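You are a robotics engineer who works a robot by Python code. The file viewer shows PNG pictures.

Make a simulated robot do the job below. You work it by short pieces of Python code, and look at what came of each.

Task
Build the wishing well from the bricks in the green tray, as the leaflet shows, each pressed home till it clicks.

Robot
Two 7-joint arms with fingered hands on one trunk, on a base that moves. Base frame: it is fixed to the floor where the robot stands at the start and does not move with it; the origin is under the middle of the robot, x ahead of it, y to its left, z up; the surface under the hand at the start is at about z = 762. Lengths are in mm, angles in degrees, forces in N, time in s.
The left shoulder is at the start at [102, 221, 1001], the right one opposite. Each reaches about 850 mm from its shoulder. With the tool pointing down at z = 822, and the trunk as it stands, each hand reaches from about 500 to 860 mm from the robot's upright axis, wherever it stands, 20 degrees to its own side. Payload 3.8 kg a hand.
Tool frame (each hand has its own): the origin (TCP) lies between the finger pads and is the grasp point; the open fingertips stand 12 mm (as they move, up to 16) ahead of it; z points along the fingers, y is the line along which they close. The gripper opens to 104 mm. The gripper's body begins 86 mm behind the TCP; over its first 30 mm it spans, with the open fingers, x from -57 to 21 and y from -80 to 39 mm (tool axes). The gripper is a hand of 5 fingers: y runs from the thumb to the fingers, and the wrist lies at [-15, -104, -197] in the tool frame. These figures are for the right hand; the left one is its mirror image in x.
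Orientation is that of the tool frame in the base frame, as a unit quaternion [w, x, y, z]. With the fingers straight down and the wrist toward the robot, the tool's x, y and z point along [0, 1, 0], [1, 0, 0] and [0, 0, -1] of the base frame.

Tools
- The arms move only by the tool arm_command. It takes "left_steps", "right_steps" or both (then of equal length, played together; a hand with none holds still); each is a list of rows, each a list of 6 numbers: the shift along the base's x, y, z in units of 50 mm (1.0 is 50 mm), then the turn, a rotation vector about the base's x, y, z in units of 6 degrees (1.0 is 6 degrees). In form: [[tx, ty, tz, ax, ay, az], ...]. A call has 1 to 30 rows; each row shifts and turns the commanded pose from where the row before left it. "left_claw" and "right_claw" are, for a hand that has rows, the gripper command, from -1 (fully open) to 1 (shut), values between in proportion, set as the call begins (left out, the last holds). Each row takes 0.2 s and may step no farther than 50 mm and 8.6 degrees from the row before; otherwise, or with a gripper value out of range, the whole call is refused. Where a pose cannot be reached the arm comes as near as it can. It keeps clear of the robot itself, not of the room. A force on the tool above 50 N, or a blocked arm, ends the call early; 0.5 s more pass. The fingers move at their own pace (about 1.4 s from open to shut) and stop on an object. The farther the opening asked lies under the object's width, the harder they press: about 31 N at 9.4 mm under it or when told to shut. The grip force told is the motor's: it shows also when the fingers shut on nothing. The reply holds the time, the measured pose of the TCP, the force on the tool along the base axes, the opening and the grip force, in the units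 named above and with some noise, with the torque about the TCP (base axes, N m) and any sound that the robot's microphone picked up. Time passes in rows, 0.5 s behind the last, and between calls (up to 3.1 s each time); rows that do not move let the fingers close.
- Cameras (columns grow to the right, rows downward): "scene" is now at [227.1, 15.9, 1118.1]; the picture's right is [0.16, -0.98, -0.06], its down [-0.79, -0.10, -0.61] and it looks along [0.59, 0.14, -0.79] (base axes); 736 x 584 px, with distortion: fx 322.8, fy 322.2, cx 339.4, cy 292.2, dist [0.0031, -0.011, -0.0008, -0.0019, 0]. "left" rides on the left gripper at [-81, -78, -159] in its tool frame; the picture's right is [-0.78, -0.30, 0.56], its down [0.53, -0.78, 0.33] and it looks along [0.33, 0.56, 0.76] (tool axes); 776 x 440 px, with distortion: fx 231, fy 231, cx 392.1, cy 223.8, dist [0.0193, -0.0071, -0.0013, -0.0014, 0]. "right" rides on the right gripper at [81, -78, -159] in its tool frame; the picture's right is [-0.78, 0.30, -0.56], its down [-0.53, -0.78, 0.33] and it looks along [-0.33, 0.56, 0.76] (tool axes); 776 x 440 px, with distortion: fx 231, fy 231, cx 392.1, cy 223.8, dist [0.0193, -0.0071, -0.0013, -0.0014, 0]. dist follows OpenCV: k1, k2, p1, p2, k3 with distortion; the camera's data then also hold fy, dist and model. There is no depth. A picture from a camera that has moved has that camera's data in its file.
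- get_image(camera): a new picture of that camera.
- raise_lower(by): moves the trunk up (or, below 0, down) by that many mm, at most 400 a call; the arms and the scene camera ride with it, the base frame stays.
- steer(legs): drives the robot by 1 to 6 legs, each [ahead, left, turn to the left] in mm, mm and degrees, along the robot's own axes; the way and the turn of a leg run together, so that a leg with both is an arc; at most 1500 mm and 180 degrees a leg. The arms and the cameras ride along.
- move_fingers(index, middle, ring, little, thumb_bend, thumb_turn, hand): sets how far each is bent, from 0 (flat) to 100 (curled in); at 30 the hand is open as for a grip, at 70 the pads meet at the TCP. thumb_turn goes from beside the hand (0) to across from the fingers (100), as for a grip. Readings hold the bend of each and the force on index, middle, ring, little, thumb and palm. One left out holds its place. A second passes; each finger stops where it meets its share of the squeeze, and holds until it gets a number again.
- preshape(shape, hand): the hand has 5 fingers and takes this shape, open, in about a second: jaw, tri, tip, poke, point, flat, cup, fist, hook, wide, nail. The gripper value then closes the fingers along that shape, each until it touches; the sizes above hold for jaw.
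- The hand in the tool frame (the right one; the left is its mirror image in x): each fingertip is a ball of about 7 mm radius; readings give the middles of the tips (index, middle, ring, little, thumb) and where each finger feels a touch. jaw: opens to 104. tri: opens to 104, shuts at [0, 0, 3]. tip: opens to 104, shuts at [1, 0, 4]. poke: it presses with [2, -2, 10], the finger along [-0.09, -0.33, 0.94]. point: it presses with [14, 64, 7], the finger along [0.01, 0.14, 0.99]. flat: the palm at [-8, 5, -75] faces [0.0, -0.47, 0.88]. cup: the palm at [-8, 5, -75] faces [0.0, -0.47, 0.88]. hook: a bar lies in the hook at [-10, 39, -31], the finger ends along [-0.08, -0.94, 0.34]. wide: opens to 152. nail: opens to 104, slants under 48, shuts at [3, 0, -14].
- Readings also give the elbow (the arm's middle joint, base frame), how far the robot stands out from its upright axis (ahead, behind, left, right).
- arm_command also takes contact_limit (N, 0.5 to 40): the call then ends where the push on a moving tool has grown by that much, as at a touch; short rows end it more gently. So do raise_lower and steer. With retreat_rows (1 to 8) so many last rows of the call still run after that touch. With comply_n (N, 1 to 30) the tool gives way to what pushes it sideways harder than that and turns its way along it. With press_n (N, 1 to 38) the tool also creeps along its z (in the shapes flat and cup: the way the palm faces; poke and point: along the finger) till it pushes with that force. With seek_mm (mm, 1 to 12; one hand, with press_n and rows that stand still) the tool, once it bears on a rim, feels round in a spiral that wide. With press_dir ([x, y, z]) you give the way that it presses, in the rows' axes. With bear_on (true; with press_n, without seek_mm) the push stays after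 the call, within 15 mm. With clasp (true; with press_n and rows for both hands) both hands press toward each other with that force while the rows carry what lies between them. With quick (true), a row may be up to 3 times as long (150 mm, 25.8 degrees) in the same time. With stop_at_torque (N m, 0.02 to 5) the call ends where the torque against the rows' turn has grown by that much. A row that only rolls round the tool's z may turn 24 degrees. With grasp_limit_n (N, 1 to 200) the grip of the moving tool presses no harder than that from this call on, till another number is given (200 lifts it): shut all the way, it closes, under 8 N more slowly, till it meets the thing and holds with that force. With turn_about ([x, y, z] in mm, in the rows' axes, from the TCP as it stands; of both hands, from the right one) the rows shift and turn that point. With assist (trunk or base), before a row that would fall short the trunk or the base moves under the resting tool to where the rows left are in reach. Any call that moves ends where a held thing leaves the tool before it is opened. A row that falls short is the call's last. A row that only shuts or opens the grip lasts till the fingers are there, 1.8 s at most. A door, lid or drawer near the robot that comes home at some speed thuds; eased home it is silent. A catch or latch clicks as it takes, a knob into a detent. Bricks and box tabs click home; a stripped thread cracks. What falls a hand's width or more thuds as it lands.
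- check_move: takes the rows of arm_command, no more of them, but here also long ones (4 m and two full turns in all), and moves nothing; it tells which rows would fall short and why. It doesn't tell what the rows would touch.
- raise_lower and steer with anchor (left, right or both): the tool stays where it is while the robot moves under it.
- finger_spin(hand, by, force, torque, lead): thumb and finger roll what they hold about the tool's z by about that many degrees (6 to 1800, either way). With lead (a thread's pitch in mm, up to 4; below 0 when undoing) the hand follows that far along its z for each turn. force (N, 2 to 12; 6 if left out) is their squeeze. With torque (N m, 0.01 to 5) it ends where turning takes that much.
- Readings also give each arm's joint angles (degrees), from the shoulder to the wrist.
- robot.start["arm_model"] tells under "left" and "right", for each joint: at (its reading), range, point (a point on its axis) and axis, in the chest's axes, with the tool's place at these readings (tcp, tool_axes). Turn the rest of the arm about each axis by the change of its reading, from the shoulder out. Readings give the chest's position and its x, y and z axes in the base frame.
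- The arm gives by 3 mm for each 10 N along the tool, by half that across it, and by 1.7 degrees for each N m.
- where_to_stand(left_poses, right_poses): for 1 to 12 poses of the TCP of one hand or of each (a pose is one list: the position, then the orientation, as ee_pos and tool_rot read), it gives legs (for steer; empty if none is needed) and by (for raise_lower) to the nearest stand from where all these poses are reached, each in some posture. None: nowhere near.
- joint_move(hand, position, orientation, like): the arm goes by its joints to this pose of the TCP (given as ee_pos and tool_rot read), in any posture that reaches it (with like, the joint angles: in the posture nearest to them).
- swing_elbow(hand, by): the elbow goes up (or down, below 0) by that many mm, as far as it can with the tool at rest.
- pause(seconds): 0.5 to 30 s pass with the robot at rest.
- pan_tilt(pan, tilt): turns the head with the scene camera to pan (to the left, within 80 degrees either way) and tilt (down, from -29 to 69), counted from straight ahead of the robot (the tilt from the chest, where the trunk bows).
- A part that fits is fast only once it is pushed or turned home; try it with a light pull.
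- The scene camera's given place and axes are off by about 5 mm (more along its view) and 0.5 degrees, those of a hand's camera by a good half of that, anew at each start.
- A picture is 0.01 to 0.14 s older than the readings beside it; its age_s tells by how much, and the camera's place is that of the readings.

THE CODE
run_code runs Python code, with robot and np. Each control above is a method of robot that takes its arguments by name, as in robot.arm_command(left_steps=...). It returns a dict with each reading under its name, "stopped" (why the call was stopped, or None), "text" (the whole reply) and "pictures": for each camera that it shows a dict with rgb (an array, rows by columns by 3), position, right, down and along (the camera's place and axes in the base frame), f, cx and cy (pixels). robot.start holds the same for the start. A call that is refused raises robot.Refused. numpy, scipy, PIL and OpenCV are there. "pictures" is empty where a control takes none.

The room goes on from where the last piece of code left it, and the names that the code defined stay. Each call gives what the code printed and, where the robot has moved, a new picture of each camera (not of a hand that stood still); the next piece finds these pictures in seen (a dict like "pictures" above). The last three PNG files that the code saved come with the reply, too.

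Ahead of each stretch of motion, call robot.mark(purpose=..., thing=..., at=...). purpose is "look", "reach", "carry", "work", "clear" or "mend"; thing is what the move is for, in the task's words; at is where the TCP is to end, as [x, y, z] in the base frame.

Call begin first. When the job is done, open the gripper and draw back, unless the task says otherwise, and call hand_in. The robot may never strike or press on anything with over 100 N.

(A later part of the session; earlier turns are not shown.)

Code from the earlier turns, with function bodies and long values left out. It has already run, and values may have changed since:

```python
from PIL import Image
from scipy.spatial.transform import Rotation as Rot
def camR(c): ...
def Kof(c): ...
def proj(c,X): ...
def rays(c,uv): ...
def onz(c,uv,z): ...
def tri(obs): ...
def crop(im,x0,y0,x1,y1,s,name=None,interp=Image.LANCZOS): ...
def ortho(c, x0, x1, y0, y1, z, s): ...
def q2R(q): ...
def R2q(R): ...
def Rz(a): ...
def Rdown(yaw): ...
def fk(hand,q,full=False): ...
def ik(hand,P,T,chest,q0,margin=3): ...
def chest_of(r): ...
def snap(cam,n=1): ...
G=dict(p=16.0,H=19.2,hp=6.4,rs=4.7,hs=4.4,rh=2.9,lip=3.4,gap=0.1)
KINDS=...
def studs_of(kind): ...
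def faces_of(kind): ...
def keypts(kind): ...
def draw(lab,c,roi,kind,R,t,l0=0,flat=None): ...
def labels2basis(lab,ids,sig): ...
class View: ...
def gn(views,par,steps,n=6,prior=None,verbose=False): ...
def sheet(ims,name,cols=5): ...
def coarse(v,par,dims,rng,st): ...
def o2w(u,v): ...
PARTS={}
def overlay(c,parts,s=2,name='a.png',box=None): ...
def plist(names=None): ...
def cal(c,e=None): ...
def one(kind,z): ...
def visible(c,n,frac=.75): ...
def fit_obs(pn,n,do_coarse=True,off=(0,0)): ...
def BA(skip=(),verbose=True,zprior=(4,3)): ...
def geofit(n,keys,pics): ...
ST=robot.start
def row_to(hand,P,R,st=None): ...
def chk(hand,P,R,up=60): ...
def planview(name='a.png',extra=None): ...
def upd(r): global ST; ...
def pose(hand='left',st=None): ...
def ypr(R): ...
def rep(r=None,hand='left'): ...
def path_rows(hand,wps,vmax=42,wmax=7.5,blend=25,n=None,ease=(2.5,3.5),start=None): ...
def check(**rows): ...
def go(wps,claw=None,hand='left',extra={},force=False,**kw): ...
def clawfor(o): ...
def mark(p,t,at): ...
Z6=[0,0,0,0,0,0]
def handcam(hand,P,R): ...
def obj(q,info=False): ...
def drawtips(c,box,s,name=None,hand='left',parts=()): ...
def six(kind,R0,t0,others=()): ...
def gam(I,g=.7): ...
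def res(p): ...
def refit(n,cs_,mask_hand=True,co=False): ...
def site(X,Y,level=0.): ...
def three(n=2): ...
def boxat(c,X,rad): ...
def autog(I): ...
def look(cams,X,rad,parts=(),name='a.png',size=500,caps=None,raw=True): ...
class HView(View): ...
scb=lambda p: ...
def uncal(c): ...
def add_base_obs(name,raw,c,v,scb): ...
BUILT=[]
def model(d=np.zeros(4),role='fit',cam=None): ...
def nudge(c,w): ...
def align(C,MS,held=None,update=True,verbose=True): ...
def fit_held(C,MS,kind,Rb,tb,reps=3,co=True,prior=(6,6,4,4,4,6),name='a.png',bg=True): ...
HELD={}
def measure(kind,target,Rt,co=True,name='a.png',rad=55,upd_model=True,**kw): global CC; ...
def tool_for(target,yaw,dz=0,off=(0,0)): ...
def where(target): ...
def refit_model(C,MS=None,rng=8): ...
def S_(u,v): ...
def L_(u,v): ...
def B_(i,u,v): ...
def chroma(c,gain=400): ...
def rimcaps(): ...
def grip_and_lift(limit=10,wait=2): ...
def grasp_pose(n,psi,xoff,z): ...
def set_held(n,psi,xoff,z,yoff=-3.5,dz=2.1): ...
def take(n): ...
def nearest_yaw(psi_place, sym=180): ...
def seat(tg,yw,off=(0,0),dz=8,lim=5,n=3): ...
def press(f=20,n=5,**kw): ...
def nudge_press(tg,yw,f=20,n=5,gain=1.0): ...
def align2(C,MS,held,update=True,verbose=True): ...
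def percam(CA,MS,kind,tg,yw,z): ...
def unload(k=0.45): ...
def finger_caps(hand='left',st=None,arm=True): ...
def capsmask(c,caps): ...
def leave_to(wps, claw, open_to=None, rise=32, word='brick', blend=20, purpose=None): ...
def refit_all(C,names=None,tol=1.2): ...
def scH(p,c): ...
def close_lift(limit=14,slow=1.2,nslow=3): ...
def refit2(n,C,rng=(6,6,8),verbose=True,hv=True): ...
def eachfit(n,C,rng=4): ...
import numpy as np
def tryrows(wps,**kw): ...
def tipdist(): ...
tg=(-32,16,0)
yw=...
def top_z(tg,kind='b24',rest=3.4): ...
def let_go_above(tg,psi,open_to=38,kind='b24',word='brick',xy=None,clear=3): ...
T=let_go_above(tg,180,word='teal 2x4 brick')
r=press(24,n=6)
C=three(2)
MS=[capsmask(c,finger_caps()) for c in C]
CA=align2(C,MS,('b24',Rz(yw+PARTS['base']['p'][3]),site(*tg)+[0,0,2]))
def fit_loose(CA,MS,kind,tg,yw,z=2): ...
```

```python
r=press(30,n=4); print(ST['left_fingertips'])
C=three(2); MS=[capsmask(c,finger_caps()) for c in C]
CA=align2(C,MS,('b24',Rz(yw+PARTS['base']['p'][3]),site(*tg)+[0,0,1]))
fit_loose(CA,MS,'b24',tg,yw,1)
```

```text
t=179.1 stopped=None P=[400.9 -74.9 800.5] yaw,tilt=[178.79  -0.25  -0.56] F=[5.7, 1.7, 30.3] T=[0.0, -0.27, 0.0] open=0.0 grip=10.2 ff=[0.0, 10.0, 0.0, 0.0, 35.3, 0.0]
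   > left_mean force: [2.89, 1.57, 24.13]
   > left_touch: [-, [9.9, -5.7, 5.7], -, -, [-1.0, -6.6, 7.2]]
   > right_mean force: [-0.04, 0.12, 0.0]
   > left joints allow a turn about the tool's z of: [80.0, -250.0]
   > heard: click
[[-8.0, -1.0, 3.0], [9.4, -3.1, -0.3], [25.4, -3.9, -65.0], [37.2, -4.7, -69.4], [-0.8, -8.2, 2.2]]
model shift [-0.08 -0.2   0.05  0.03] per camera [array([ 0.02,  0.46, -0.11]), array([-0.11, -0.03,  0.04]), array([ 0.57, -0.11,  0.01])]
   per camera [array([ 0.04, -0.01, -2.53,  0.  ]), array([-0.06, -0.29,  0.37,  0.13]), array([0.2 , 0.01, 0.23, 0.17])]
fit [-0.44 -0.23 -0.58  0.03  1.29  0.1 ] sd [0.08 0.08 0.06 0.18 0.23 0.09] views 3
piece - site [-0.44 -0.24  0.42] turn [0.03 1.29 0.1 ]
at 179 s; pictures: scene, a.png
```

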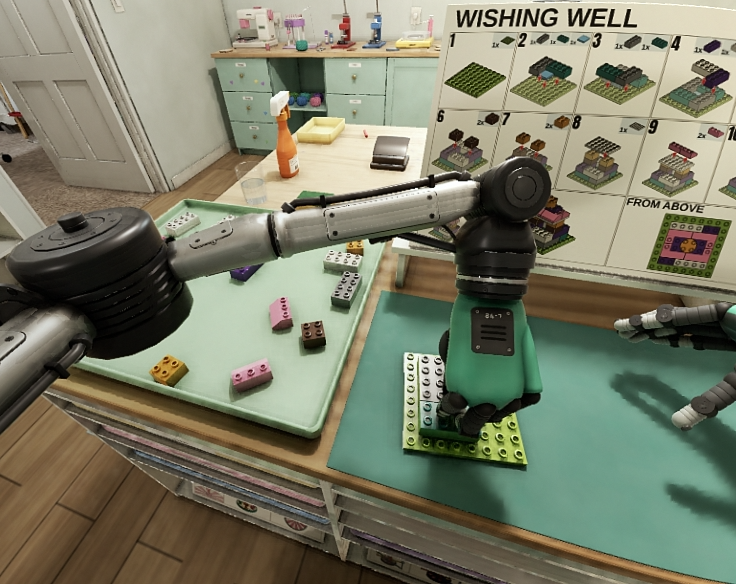

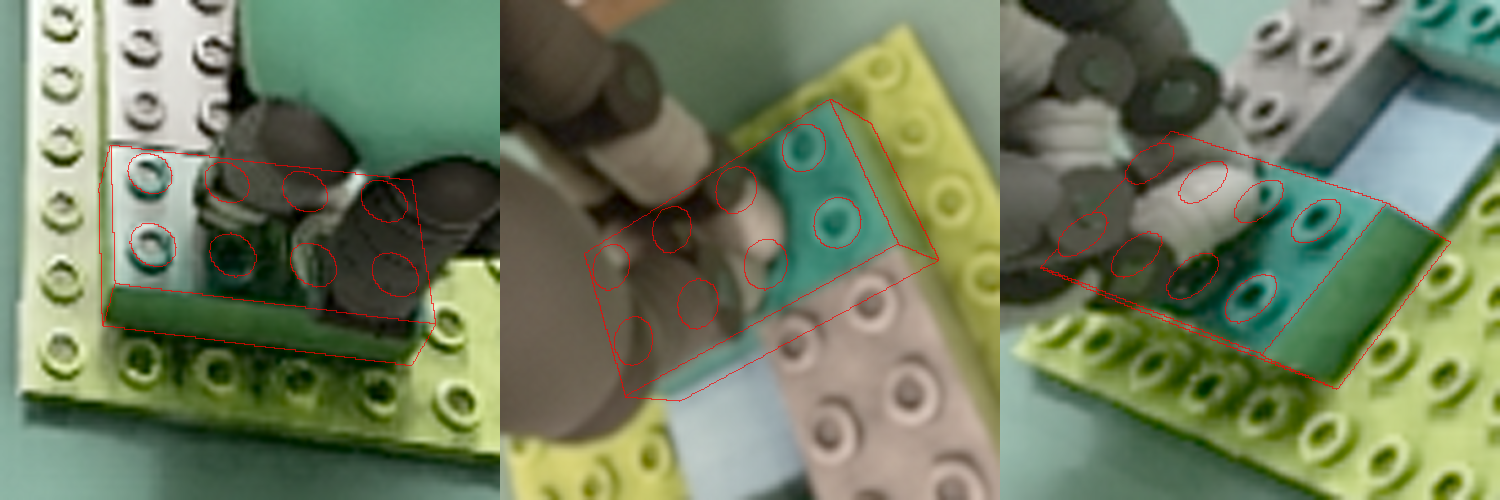

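```python
BUILT.append(('D','b24',-32,16,0,-90)); take('teal2')
P,R=pose(); mark('clear','teal 2x4 brick',P+[0,0,14])
r=upd(robot.arm_command(left_steps=[[0,0,.14,0,0,0],[0,0,.16,0,0,0],[0,0,.12,0,0,0]])); rep(r); print(ST['left_fingertips'])
C=three(2); MS=[capsmask(c,finger_caps()) for c in C]; CA=align2(C,MS,None,update=False)
look(C,site(-20,10,15),60,model(),name='a.png',raw=False)
```

```text
t=180.1 stopped=None P=[401.6 -74.8 807.5] yaw,tilt=[178.7    0.08   0.08] F=[0.6, 0.3, -0.8] T=[0.0, -0.02, -0.02] open=0.0 grip=10.4 ff=[0.1, 0.0, 0.1, 0.1, 0.0, 0.1]
   > left joints allow a turn about the tool's z of: [80.0, -270.0]
[[-8.1, -0.3, 2.3], [9.1, -0.2, 2.1], [25.4, -3.9, -65.0], [37.2, -4.7, -69.4], [-1.5, -7.0, 2.2]]
model shift [-0.64 -0.11 -0.26  0.12] per camera [array([ 0.05,  0.25, -0.04]), array([ 0.07, -0.05,  0.01]), array([-0.07, -0.  , -0.02])]
   per camera [array([ 0.4 ,  0.62, -2.35,  0.13]), array([ 0.57, -0.3 ,  0.21,  0.17]), array([-0.83,  0.35, -1.33,  0.32])]
at 180 s; pictures: scene, left, a.png
```

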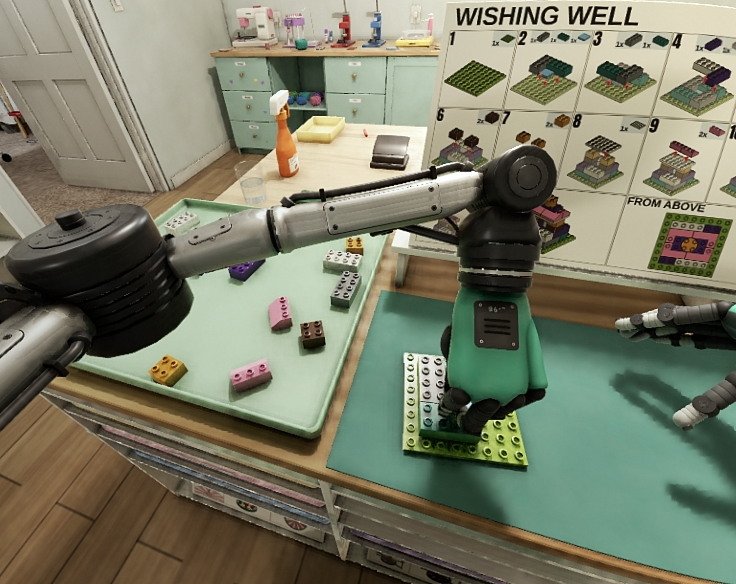

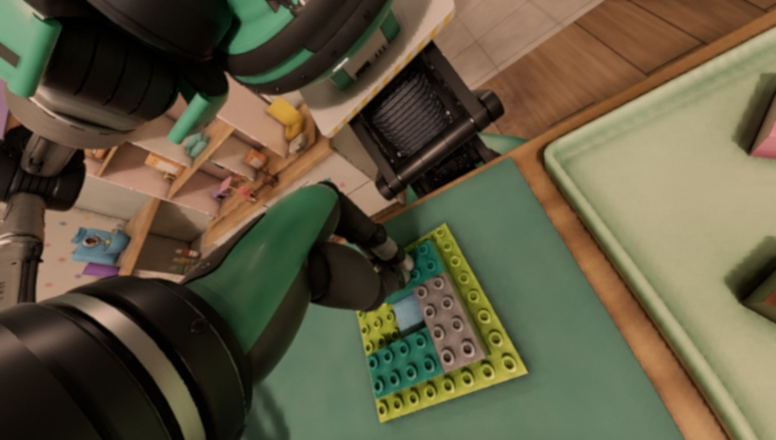

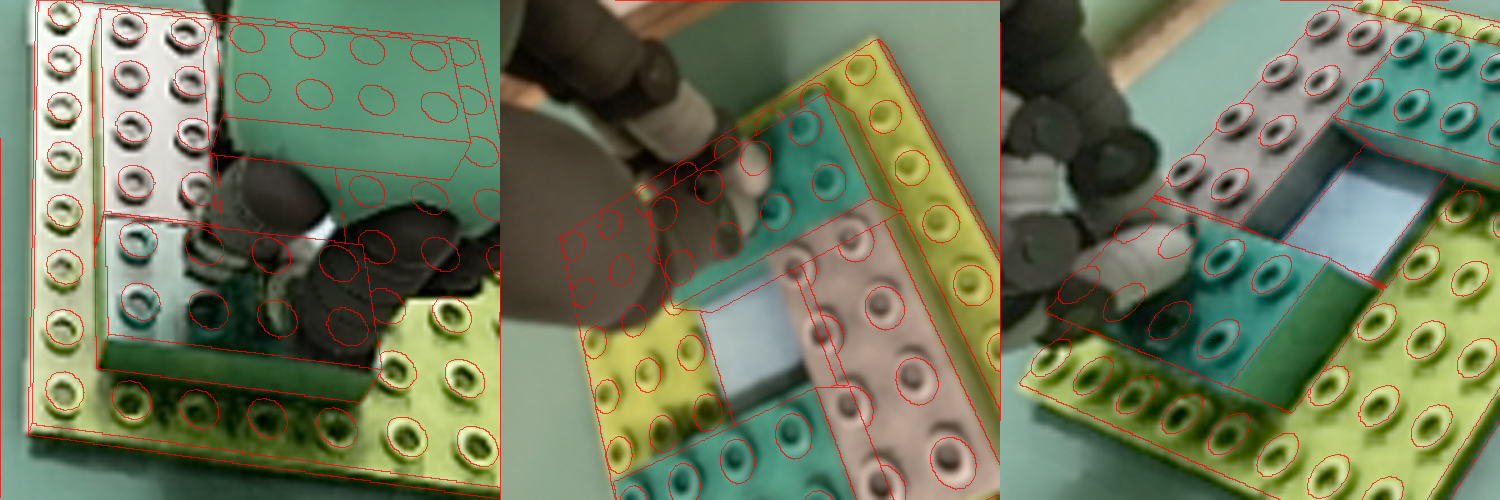

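```python
C=three(3)
Image.fromarray(np.clip(C[0]['rgb'],0,255).astype(np.uint8)[190:330,310:470]).resize((1280,1120),Image.LANCZOS).save('a.png')
Image.fromarray(np.clip(C[2]['rgb'],0,255).astype(np.uint8)).resize((1552,880),Image.LANCZOS).save('b.png')
for X in([635,-6,847],[608,63,787],[802,-5,783],[369,66,783]): print(X,proj(C[0],X),proj(C[2],X))
```

```text
[635, -6, 847] [392.2  245.35] [247.72 122.38]
[608, 63, 787] [346.02 284.15] [229.17 161.81]
[802, -5, 783] [390.78 222.82] [315.88 109.71]
[369, 66, 783] [317.67 434.03] [ 92.64 287.96]
at 180 s; pictures: a.png, b.png
```

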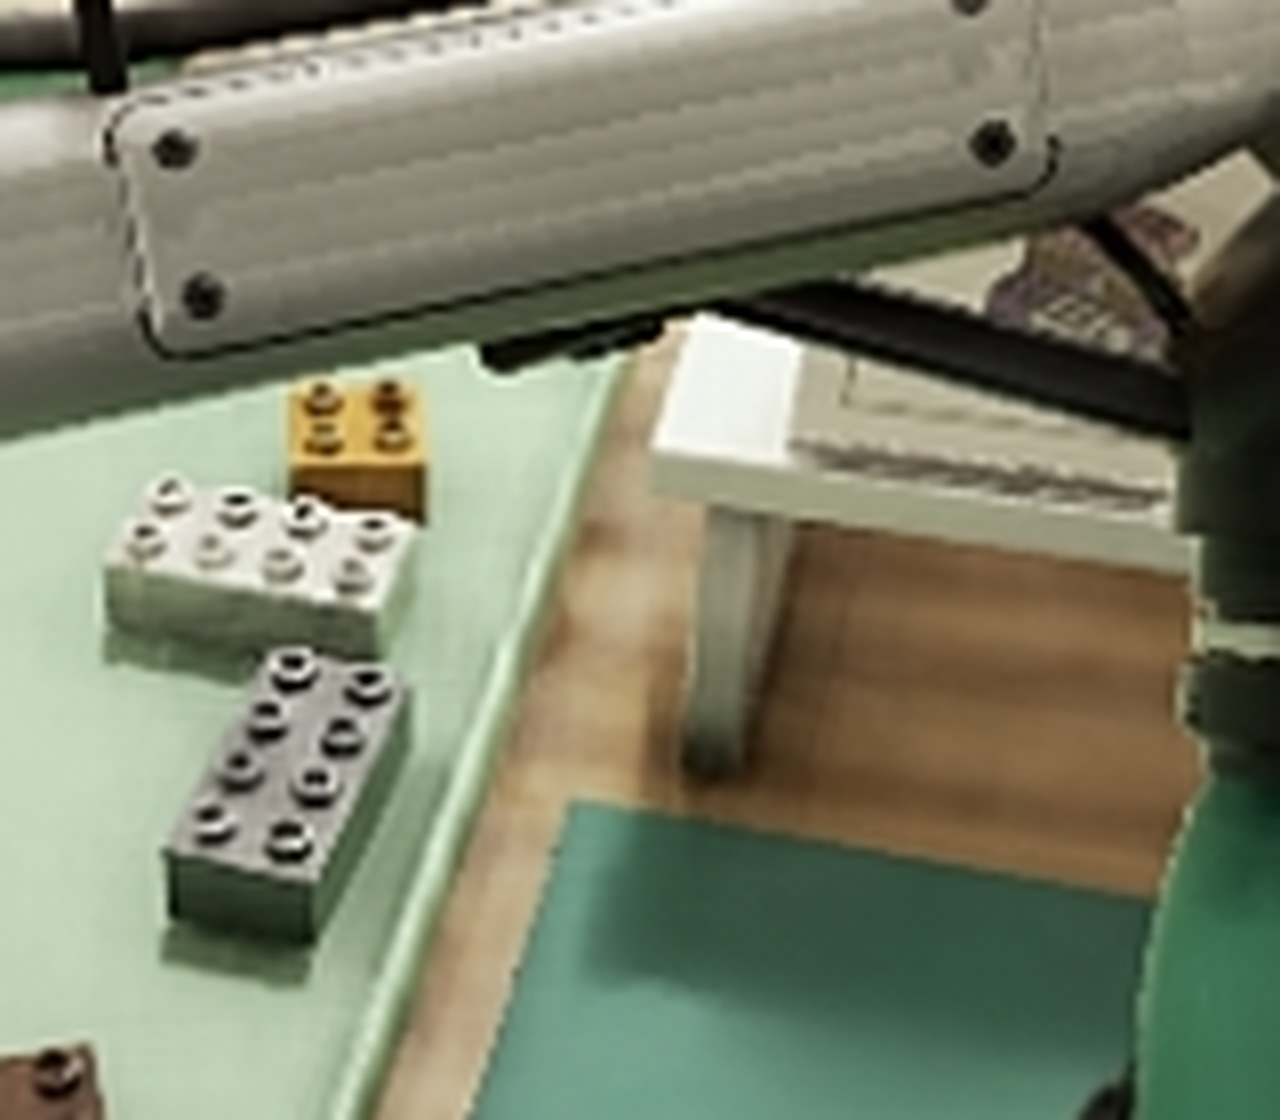

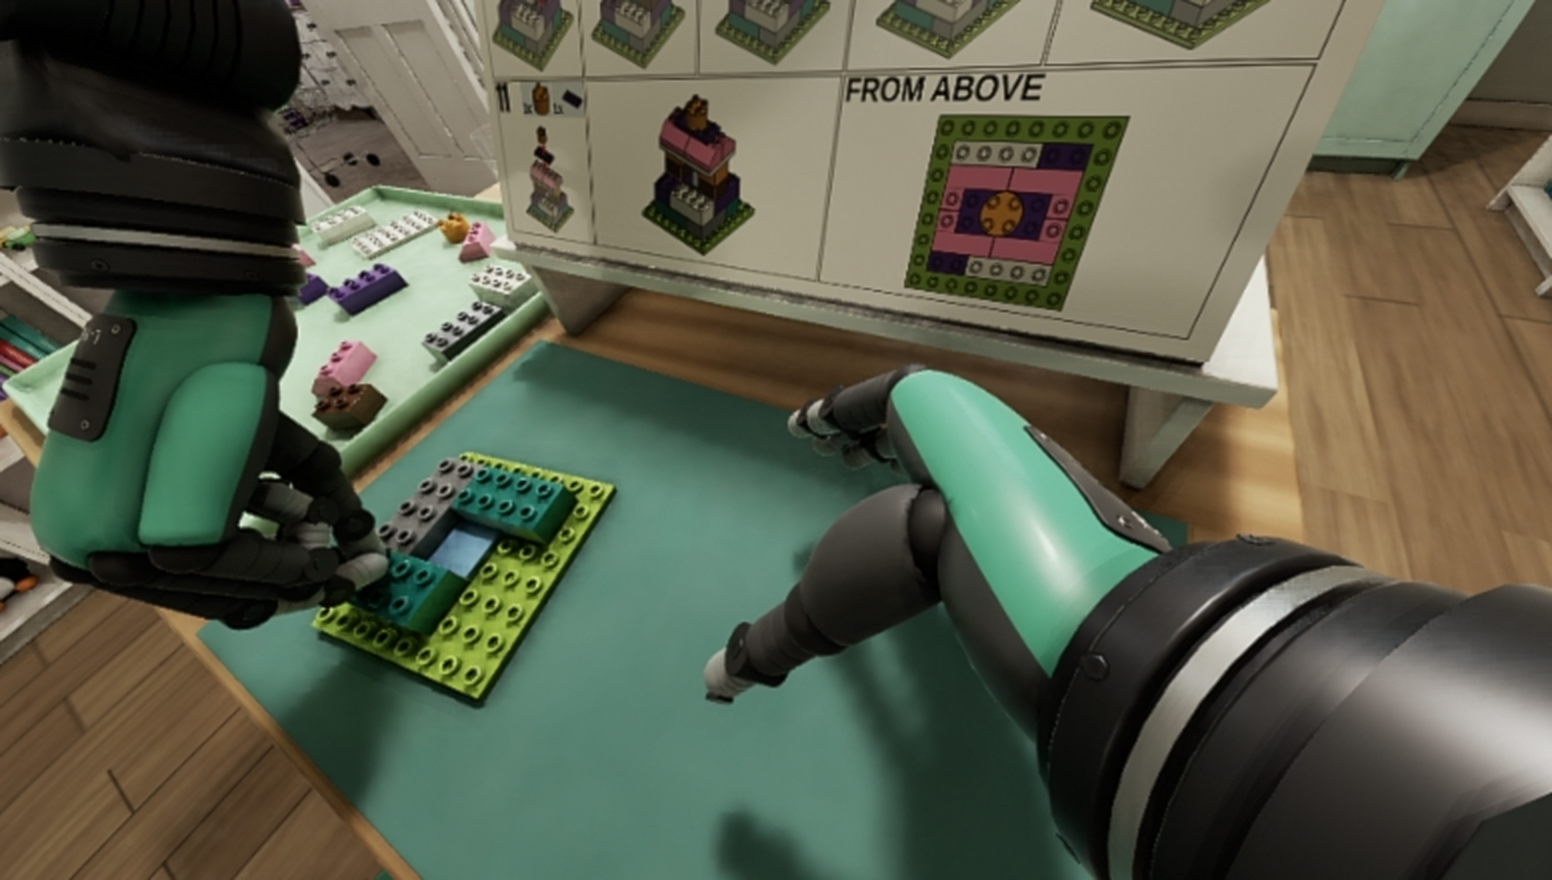

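```python
S=lambda u,v:np.array([310+u/8-.5,190+v/8-.5])
print(tri([(C[0],S(652,450)),(C[2],np.array([246,122.6]))]), tri([(C[0],S(715,778)),(C[2],np.array([285,167.5]))]))
E=eachfit('grey1',[C[0],C[2]])
g=PARTS['grey1']['p']; Rb=Rz(g[3])
for u,v in[(470,760),(400,940),(555,545),(345,1110)]:
    for z in(780,783): X=onz(C[0],S(u,v),z); print(z,X,Rb.T@(X-g[:3]))
# rim lines overlay
im=np.clip(C[0]['rgb'],0,255).astype(np.uint8); O=ortho(C[0],540,680,0,110,783,8); Image.fromarray(O).save('a.png')
Image.fromarray(crop(C[2]['rgb'],170,120,300,230,9)).save('b.png')
for z in(778,781,784):
    print(z,[ (Rb.T@(onz(C[2],np.array([170+u/9-.5,120+v/9-.5]),z)-g[:3])).round(1) for u,v in[(580,550),(400,690)]])
```

```text
(array([633.42,  -4.22, 847.39]), [array([ 0., -0.]), array([0., 0.])]) (array([635.96, -22.82, 761.87]), [array([-0.,  0.]), array([-0., -0.])])
grey1 scene [607.55  62.99 -12.91] in tool [-142.36 -202.84   40.09]
grey1 right [607.96  60.17 -13.56] in tool [-139.55 -203.31   40.09]
780 [617.71  27.9  780.  ] [ 17.34 -31.9   12.68]
783 [614.44  27.73 783.  ] [ 14.19 -32.81  15.68]
780 [566.07  37.68 780.  ] [-35.17 -34.03  12.68]
783 [563.23  37.42 783.  ] [-37.88 -34.92  15.68]
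780 [690.13  13.86 780.  ] [ 91.06 -29.23  12.68]
783 [686.24  13.81 783.  ] [ 87.29 -30.16  15.68]
780 [523.51  43.79 780.  ] [-78.02 -37.69  12.68]
783 [521.03  43.49 783.  ] [-80.36 -38.54  15.68]
778 [array([-25.6, -40.4,  10.7]), array([-64.5, -41.6,  10.7])]
781 [array([-27.1, -45.9,  13.7]), array([-65.4, -47.1,  13.7])]
784 [array([-28.5, -51.4,  16.7]), array([-66.3, -52.6,  16.7])]
at 180 s; pictures: a.png, b.png
```

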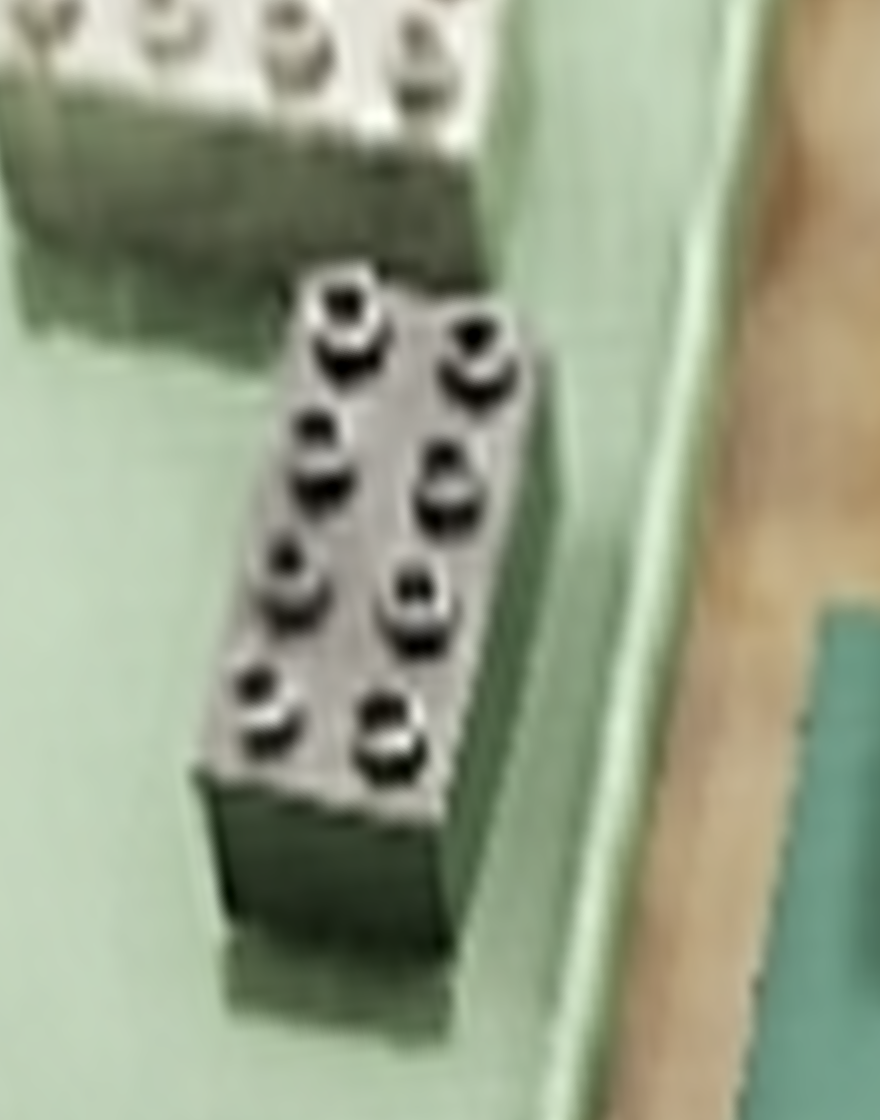

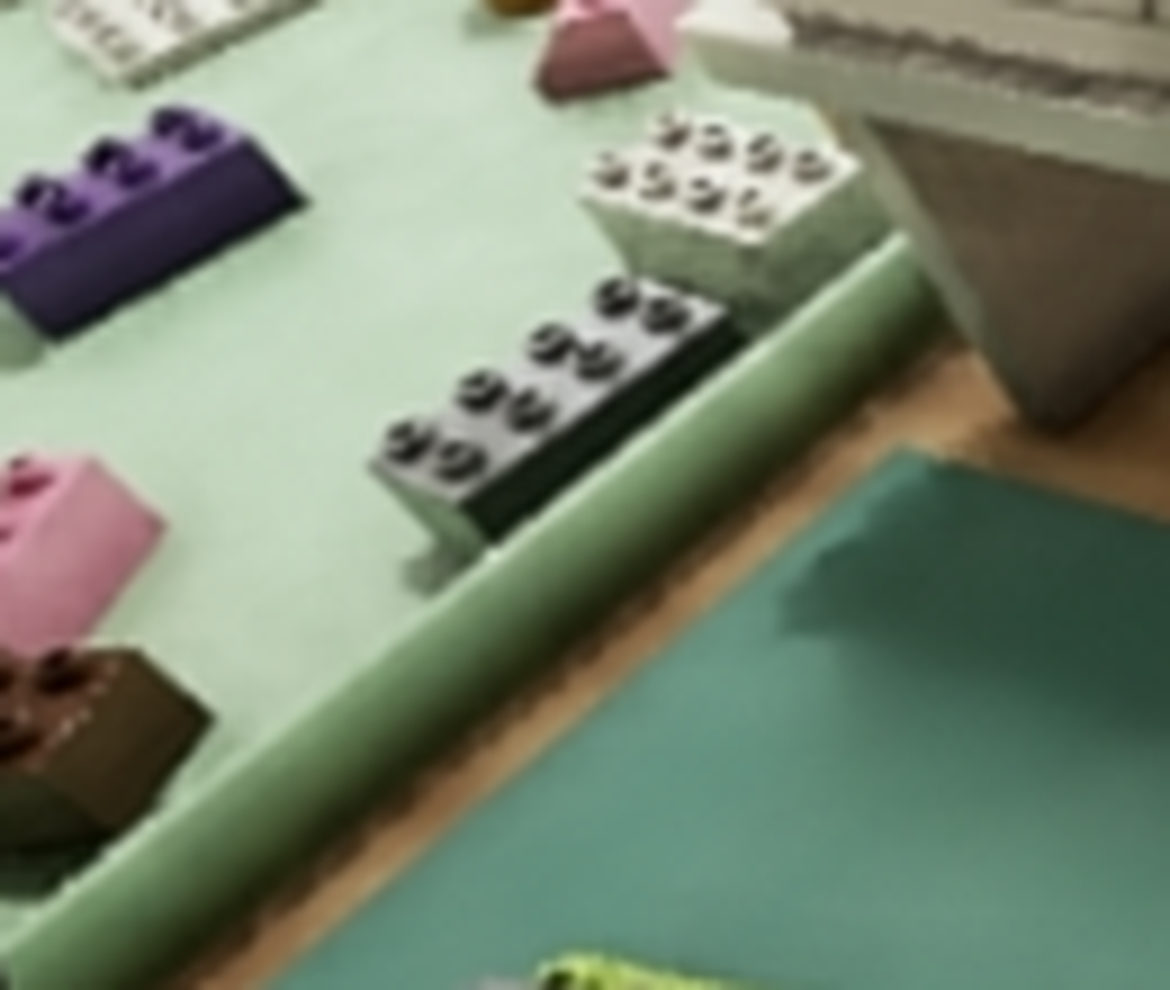

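```python
gp=np.r_[E['scene'][:2],767.3]; Rb=Rz(E['scene'][2])
# local correction of the right camera from the brick itself
dcor=np.r_[E['scene'][:2]-E['right'][:2],0]
for (u,v) in[(495,550),(770,333),(300,700),(890,240)]:
    d=rays(C[2],np.array([170+u/9-.5,120+v/9-.5])); o=C[2]['position']+dcor
    ol=Rb.T@(o-gp); dl=Rb.T@d
    out=[]
    for yy in(-32,-35,-38):
        t=(yy-ol[1])/dl[1]; out.append((ol+dl*t).round(1))
    print(out)
print(ST['left_fingertips'])
```

```text
[array([-35.9, -32. ,  16.8]), array([-36.6, -35. ,  18.4]), array([-37.3, -38. ,  19.9])]
[array([ 29.3, -32. ,  18.9]), array([ 28.1, -35. ,  20.5]), array([ 27., -38.,  22.])]
[array([-76.2, -32. ,  15.9]), array([-76.6, -35. ,  17.5]), array([-77. , -38. ,  19.1])]
[array([ 60.9, -32. ,  19.6]), array([ 59.5, -35. ,  21.2]), array([ 58.1, -38. ,  22.7])]
[[-8.1, -0.3, 2.3], [9.1, -0.2, 2.1], [25.4, -3.9, -65.0], [37.2, -4.7, -69.4], [-1.5, -7.0, 2.2]]
at 180 s; pictures: none, as the robot has not moved
```

```python
PARTS['grey1']['p'][[0,1,3]]=[607.7,62.8,-13.0]
psi=-103
Pg,Rg=grasp_pose('grey1',psi,-10,797); Pe=Pg+Rg@[0,-4.5,0]
mark('reach','grey 2x4 brick',np.r_[(Pe+Rg@[0,-17,0])[:2],780.5])
P,R=pose()
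go([(P+[5,15,28],Rdown(-172)),(np.array([500,50,838.]),Rdown(-125)),(Pe+[-12,8,26],Rg),(Pe,Rg)],claw=clawfor(42),extra=dict(grasp_limit_n=200),blend=20); print(ST['left_fingertips'])
C=three(2); E=eachfit('grey1',C)
look(C,PARTS['grey1']['p'][:3]+[0,0,25],70,plist(['grey1']),name='a.png',size=500,raw=False)
```

```text
t=183.3 stopped=None P=[618.9  64.7 796.5] yaw,tilt=[-102.86    0.      0.  ] F=[-0.4, -0.1, -0.9] T=[-0.01, 0.0, -0.02] open=41.1 grip=0.0 ff=[0.0, 0.0, 0.0, 0.0, 0.0, 0.0]
   > left joints allow a turn about the tool's z of: [40.0, -220.0]
[[-8.1, 28.7, 3.4], [9.4, 27.9, 3.6], [25.0, -7.2, -56.2], [36.5, -7.8, -61.6], [-0.1, -28.6, 2.3]]
grey1 scene [607.7   62.83 -12.99] in tool [-10.5    4.31  29.18]
grey1 left [607.94  62.92 -12.42] in tool [-10.29   4.17  29.18]
grey1 right [607.65  60.36 -13.07] in tool [-10.     6.73  29.18]
at 183 s; pictures: scene, left, a.png
```

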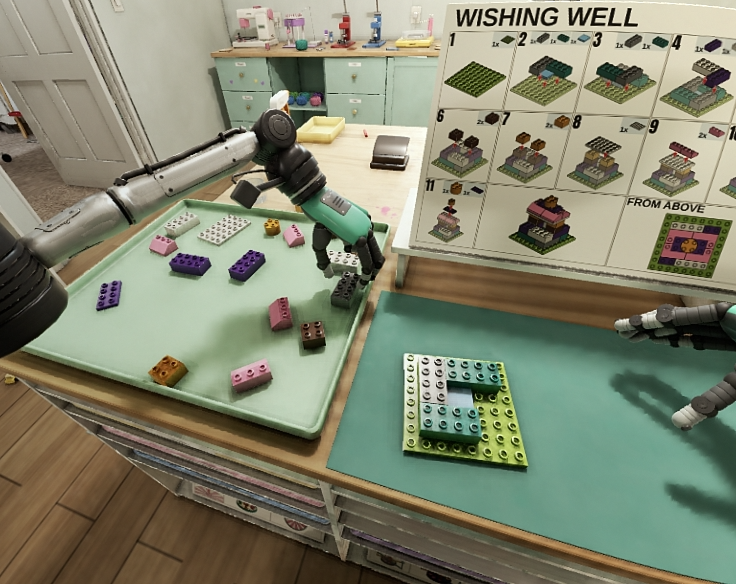

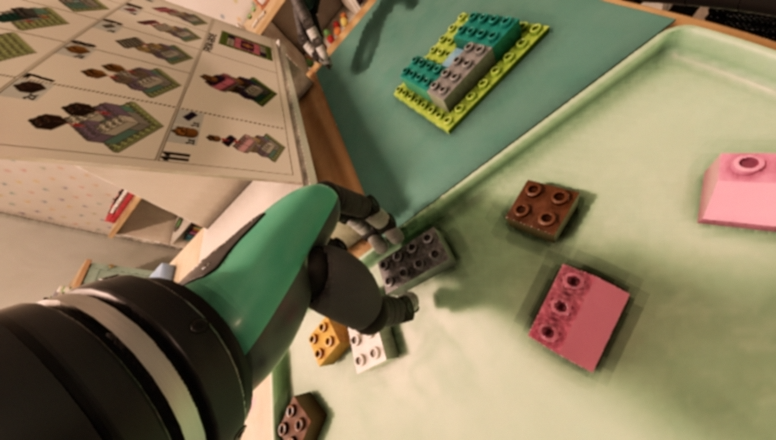

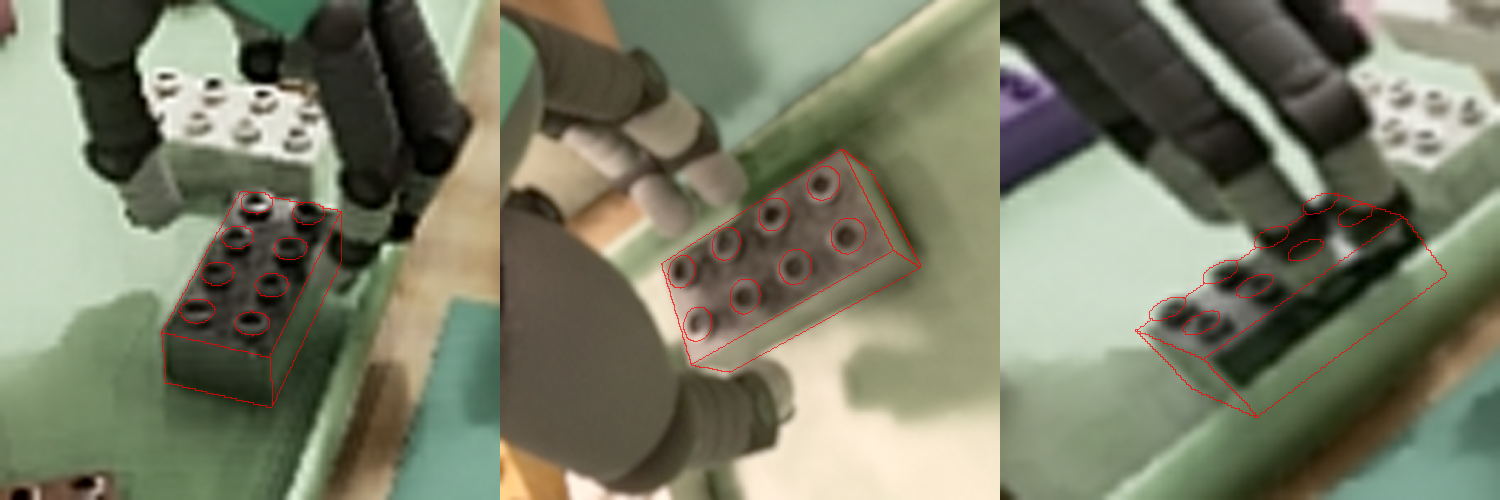

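```python
P,R=pose()
go([(P+R@[0,-1.0,3.5],R),(P+R@[0,-18,16.8],R)],n=6,blend=3,ease=(1.2,1.5)); print(ST['left_fingertips'])
PARTS['grey1']['p'][:2]+=(R@[0,-15,0])[:2]
C=three(2); E=eachfit('grey1',C[:2],rng=6)
look(C,PARTS['grey1']['p'][:3]+[0,0,15],70,plist(['grey1']),name='a.png',size=500,raw=False)
```

```text
t=184.7 stopped=None P=[622.9  82.4 779.6] yaw,tilt=[-102.97   -0.01   -0.11] F=[0.1, -0.2, 0.3] T=[0.0, 0.0, -0.03] open=40.9 grip=0.0 ff=[0.1, 0.0, 0.1, 0.0, 0.0, 0.0]
   > left joints allow a turn about the tool's z of: [40.0, -230.0]
[[-8.1, 28.7, 3.4], [9.4, 27.9, 3.6], [25.0, -7.9, -55.3], [36.5, -7.8, -61.6], [-0.1, -28.6, 2.3]]
grey1 scene [610.66  79.5  -10.4 ] in tool [-11.3    5.58  12.26]
grey1 left [616.41  78.14  -6.02] in tool [-5.4   5.61 12.27]
at 185 s; pictures: scene, left, a.png
```

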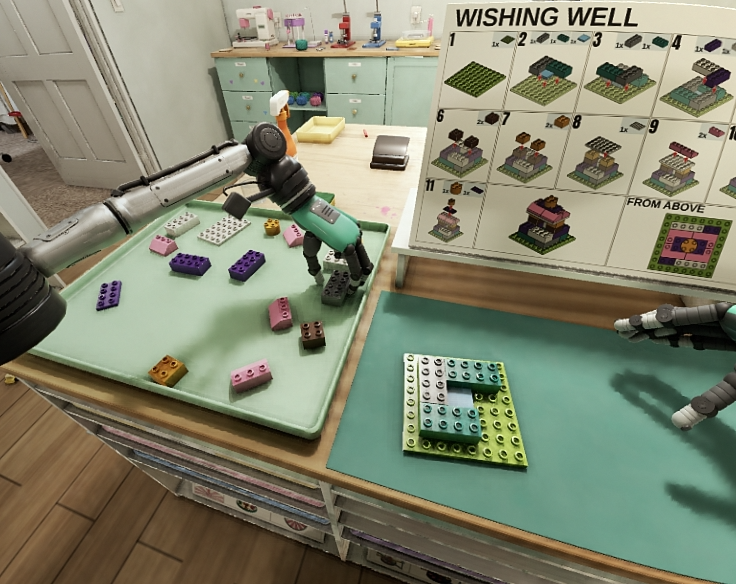

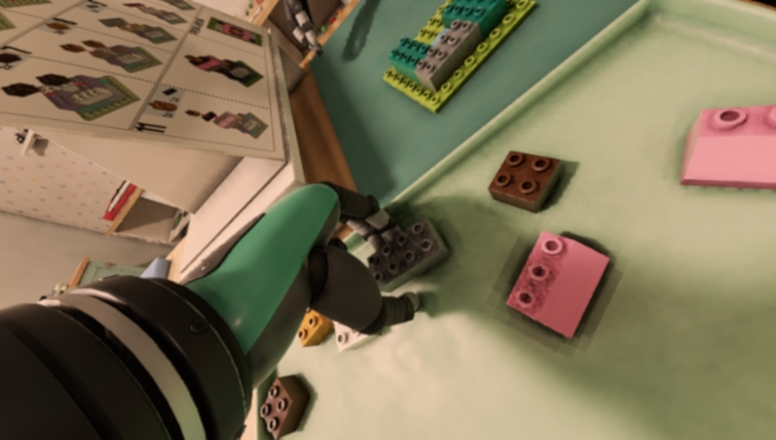

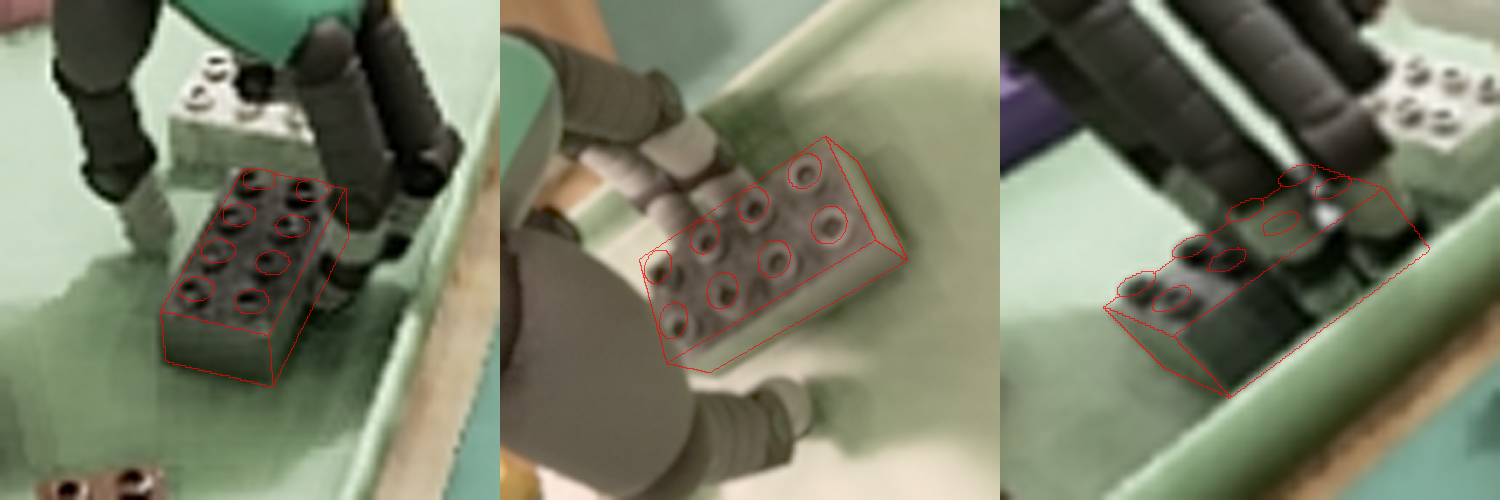

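```python
def shut(n=6,limit=10,maxwait=3,need=None):
    r=upd(robot.arm_command(left_steps=[Z6]*n,left_claw=1,grasp_limit_n=limit)); rep(r); print('tipdist',tipdist(),np.array(ST['left_fingertips'])[[0,1,4],1])
    for k in range(maxwait):
        if ST['left_grip_force']>.6*limit: return True
        r=upd(robot.pause(seconds=0.5)); rep(r); print('tipdist',tipdist(),np.array(ST['left_fingertips'])[[0,1,4],1])
    return ST['left_grip_force']>.6*limit
def lift():
    r=upd(robot.arm_command(left_steps=[[0,0,.08,0,0,0],[0,0,.2,0,0,0],[0,0,.25,0,0,0]])); rep(r); print('tipdist',tipdist()); return ST['left_finger forces'][4]>4
def held_guess(n,xoff,yoff=None,zoff=15.8,sym=90):
    P,R=pose(); Hr=R.T@Rz(PARTS[n]['p'][3]); a=np.degrees(np.arctan2(Hr[1,0],Hr[0,0])); a=np.round(a/sym)*sym
    c,s=np.cos(np.radians(a)),np.sin(np.radians(a)); HELD['R']=np.array([[c,s,0],[s,-c,0],[0,0,-1.]])
    T=np.array(ST['left_fingertips']); y=((T[0,1]+T[1,1])/2+T[4,1])/2-.7 if yoff is None else yoff
    HELD['t']=np.array([xoff,y,zoff]); HELD['kind']=PARTS[n]['kind']; HELD['name']=n
def yaw_for(tg,yws,psi):
    return min(yws,key=lambda w:abs((ypr(tool_for(tg,w)[1])[0]-psi+180)%360-180))
if shut():
    tg=(-16,-32,0); held_guess('grey1',-11); yw=yaw_for(tg,(0,180),-90)
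    mark('carry','grey 2x4 brick',tool_for(tg,yw,3)[0])
    print(lift()); held_guess('grey1',-11); print(HELD,yw)
```

```text
t=186.8 stopped=None P=[623.4  82.4 780.9] yaw,tilt=[-102.86   -0.01   -0.11] F=[0.6, 0.1, 2.5] T=[-0.08, 0.01, 0.01] open=17.7 grip=9.8 ff=[5.1, 5.4, 0.0, 0.0, 10.2, 0.0]
   > left_mean force: [0.3, -0.53, 2.48]
   > left_touch: [[-8.4, 13.0, 4.3], [5.1, 13.3, 9.2], -, -, [0.9, -19.2, 2.6]]
   > right_mean force: [0.0, 0.1, 0.03]
   > left joints allow a turn about the tool's z of: [40.0, -230.0]
tipdist 35.7 [ 14.6  14.6 -21.1]
t=187.8 stopped=None P=[623.2  82.4 806.4] yaw,tilt=[-102.97    0.1    -0.13] F=[0.6, 0.3, 0.3] T=[-0.01, 0.02, -0.01] open=17.4 grip=9.8 ff=[4.9, 4.9, 0.0, 0.0, 9.9, 0.0]
   > left_touch: [[-8.9, 13.4, 3.9], [5.5, 12.8, 8.8], -, -, [0.5, -18.3, 2.9]]
   > left joints allow a turn about the tool's z of: [40.0, -230.0]
tipdist 34.599999999999994
True
{'R': array([[ 1.,  0.,  0.],
       [ 0., -1.,  0.],
       [ 0.,  0., -1.]]), 't': array([-11. ,  -2.8,  15.8]), 'kind': 'b24', 'name': 'grey1', 'word': 'teal 2x4 brick'} 0
at 188 s; pictures: scene, left
```

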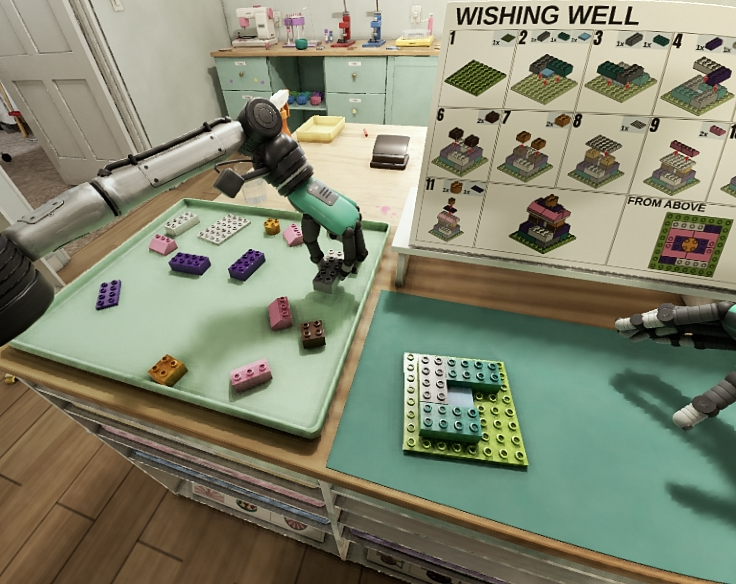

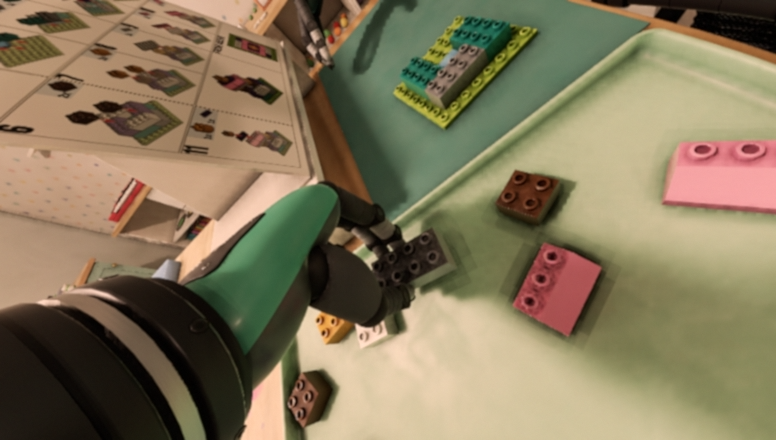

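```python
Ph,Rh=tool_for(tg,yw,27,(-2,-3)); P,R=pose(); print(Ph,ypr(Rh))
go([(P+[-45,-5,24],R),(Ph+[22,28,16],Rh),(Ph,Rh)],claw=1,extra=dict(grasp_limit_n=16),blend=22)
measure('b24',tg,yw)
```

```text
[ 425.07 -130.04  811.4 ] [-91.35   0.     0.  ]
t=190.5 stopped=None P=[ 425.2 -130.2  810.6] yaw,tilt=[-91.03   0.12   0.11] F=[0.0, -0.2, -0.3] T=[0.0, 0.03, 0.0] open=16.2 grip=16.2 ff=[8.1, 7.7, 0.0, 0.0, 15.7, 0.1]
   > left_touch: [[-9.2, 13.5, 3.9], [5.0, 13.6, 8.7], -, -, [-0.3, -18.2, 3.2]]
   > left joints allow a turn about the tool's z of: [160.0, -180.0]
model shift [-1.12 -0.25 -0.2   0.18] per camera [array([0.26, 0.36, 0.05]), array([-0.17, -0.16, -0.04]), array([ 0.26, -0.02,  0.04])]
fit [-0.86  0.26  1.66  2.34 -0.33 -1.6 ] sd [0.03 0.04 0.03 0.1  0.08 0.05] views 3
piece - site [-1.77 -2.62 27.89] turn err [ 2.46 -0.22 -1.45] in tool [-11.87  -3.04  14.14] [2.35 0.29 1.59]
at 190 s; pictures: scene, left, a.png
```

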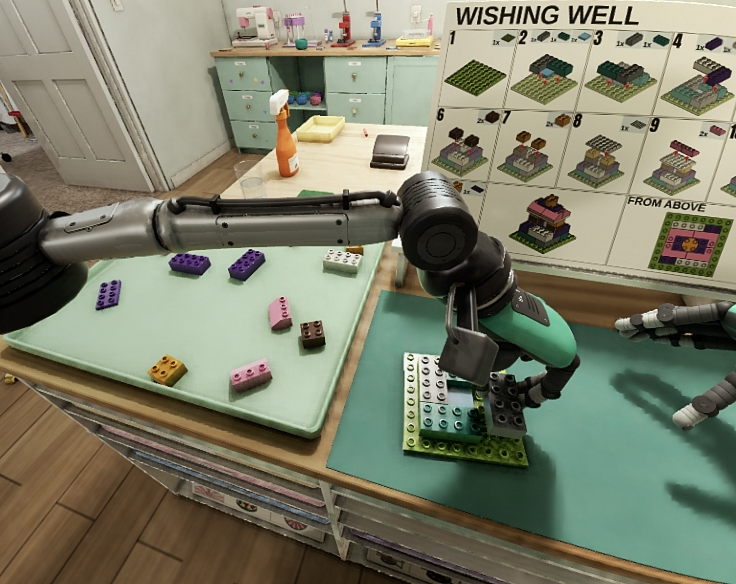

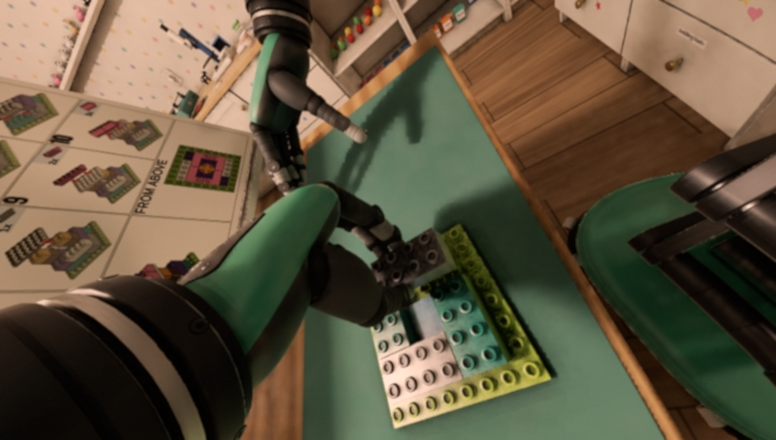

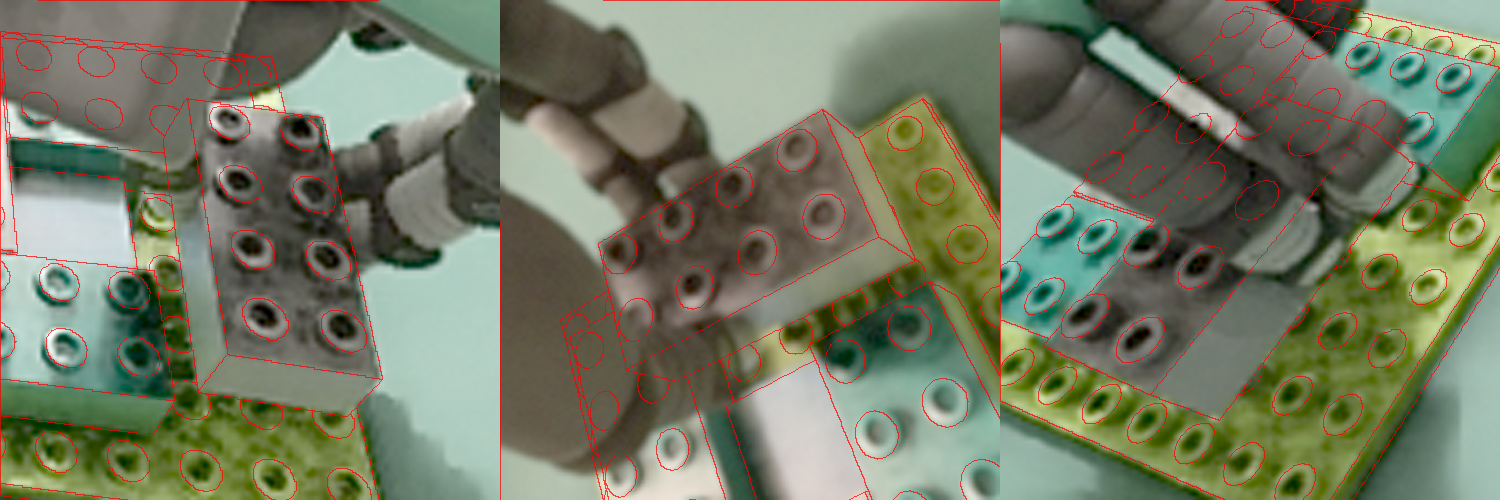

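```python
def seat2(tg,yw,away=(0,0),top=23,lim=4,off=(0,0),zmin=1.5):
    a=np.array(away,float); o=np.array(off,float); P,R=pose(); h=(P+R@HELD['t']-site(*tg))[2]
    W=([tool_for(tg,yw,top,a*1.6)] if h>top+1 else [])+([tool_for(tg,yw,9,a*1.3)] if h>11 and a.any() else [])+[tool_for(tg,yw,6.5,o)]
    r=go(W,vmax=9,wmax=3,blend=2,ease=(1.2,1.5)); where(tg)
    if r['stopped']: return r
    P,R=pose(); Pt,Rt=tool_for(tg,yw,6.5,o); e=(Pt-P)[:2]; e=np.where(np.abs(e)>.5,e*.8,0)
    h=(P+R@HELD['t']-site(*tg))[2]; n=int(np.ceil((h-zmin)/1.6))
    rows=[[e[0]/50,e[1]/50,-1.6/50,0,0,0]]+[[0,0,-1.6/50,0,0,0]]*n
    r=upd(robot.arm_command(left_steps=rows,contact_limit=lim)); rep(r); where(tg); return r
seat2(tg,yw,away=(-1,-1),off=(-.2,-.2),zmin=2.5)
measure('b24',tg,yw,co=False)
```

```text
t=191.7 stopped=None P=[ 427.2 -126.2  790.9] yaw,tilt=[-89.77  -2.41   0.34] F=[0.3, 1.1, -0.7] T=[0.04, 0.02, 0.03] open=16.2 grip=16.4 ff=[8.3, 7.6, 0.0, 0.0, 15.7, 0.0]
   > left_touch: [[-9.3, 12.9, 3.8], [5.1, 12.9, 9.2], -, -, [0.0, -17.7, 3.4]]
   > left joints allow a turn about the tool's z of: [160.0, -170.0]
   piece-site (if no slip) [0.04 0.54 8.11]
t=192.9 stopped=stopped in row 4 (left hand): the force on the tool changed by as much as was asked; the commanded pose now lies on the row's line, as far along as the tool got P=[ 425.3 -126.8  787. ] yaw,tilt=[-89.77  -2.29   0.22] F=[0.7, -0.8, 0.6] T=[0.03, -0.01, -0.01] open=16.1 grip=16.3 ff=[8.4, 8.2, 0.1, 0.0, 17.9, 0.0]
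   > left_touch: [[-9.5, 13.6, 3.5], [5.3, 12.8, 10.3], -, -, [-0.3, -19.2, 4.1]]
   > left joints allow a turn about the tool's z of: [160.0, -170.0]
   > stopped in row 4 (left hand): the force on the tool changed by as much as was asked; the commanded pose now lies on the row's line, as far along as the tool got
   piece-site (if no slip) [-1.82 -0.08  4.19]
model shift [-0.21  0.03 -0.54 -0.07] per camera [array([0.24, 0.19, 0.08]), array([-0.01, -0.02,  0.  ]), array([0.22, 0.11, 0.17])]
fit [ 1.41 -0.39  0.65 -0.59 -0.08  1.08] sd [0.04 0.06 0.04 0.14 0.09 0.07] views 3
piece - site [-0.16 -0.48  4.84] turn err [-0.53 -0.17  0.96] in tool [-10.47  -2.62  13.51] [1.76 0.4  0.52]
at 193 s; pictures: scene, left, a.png
```

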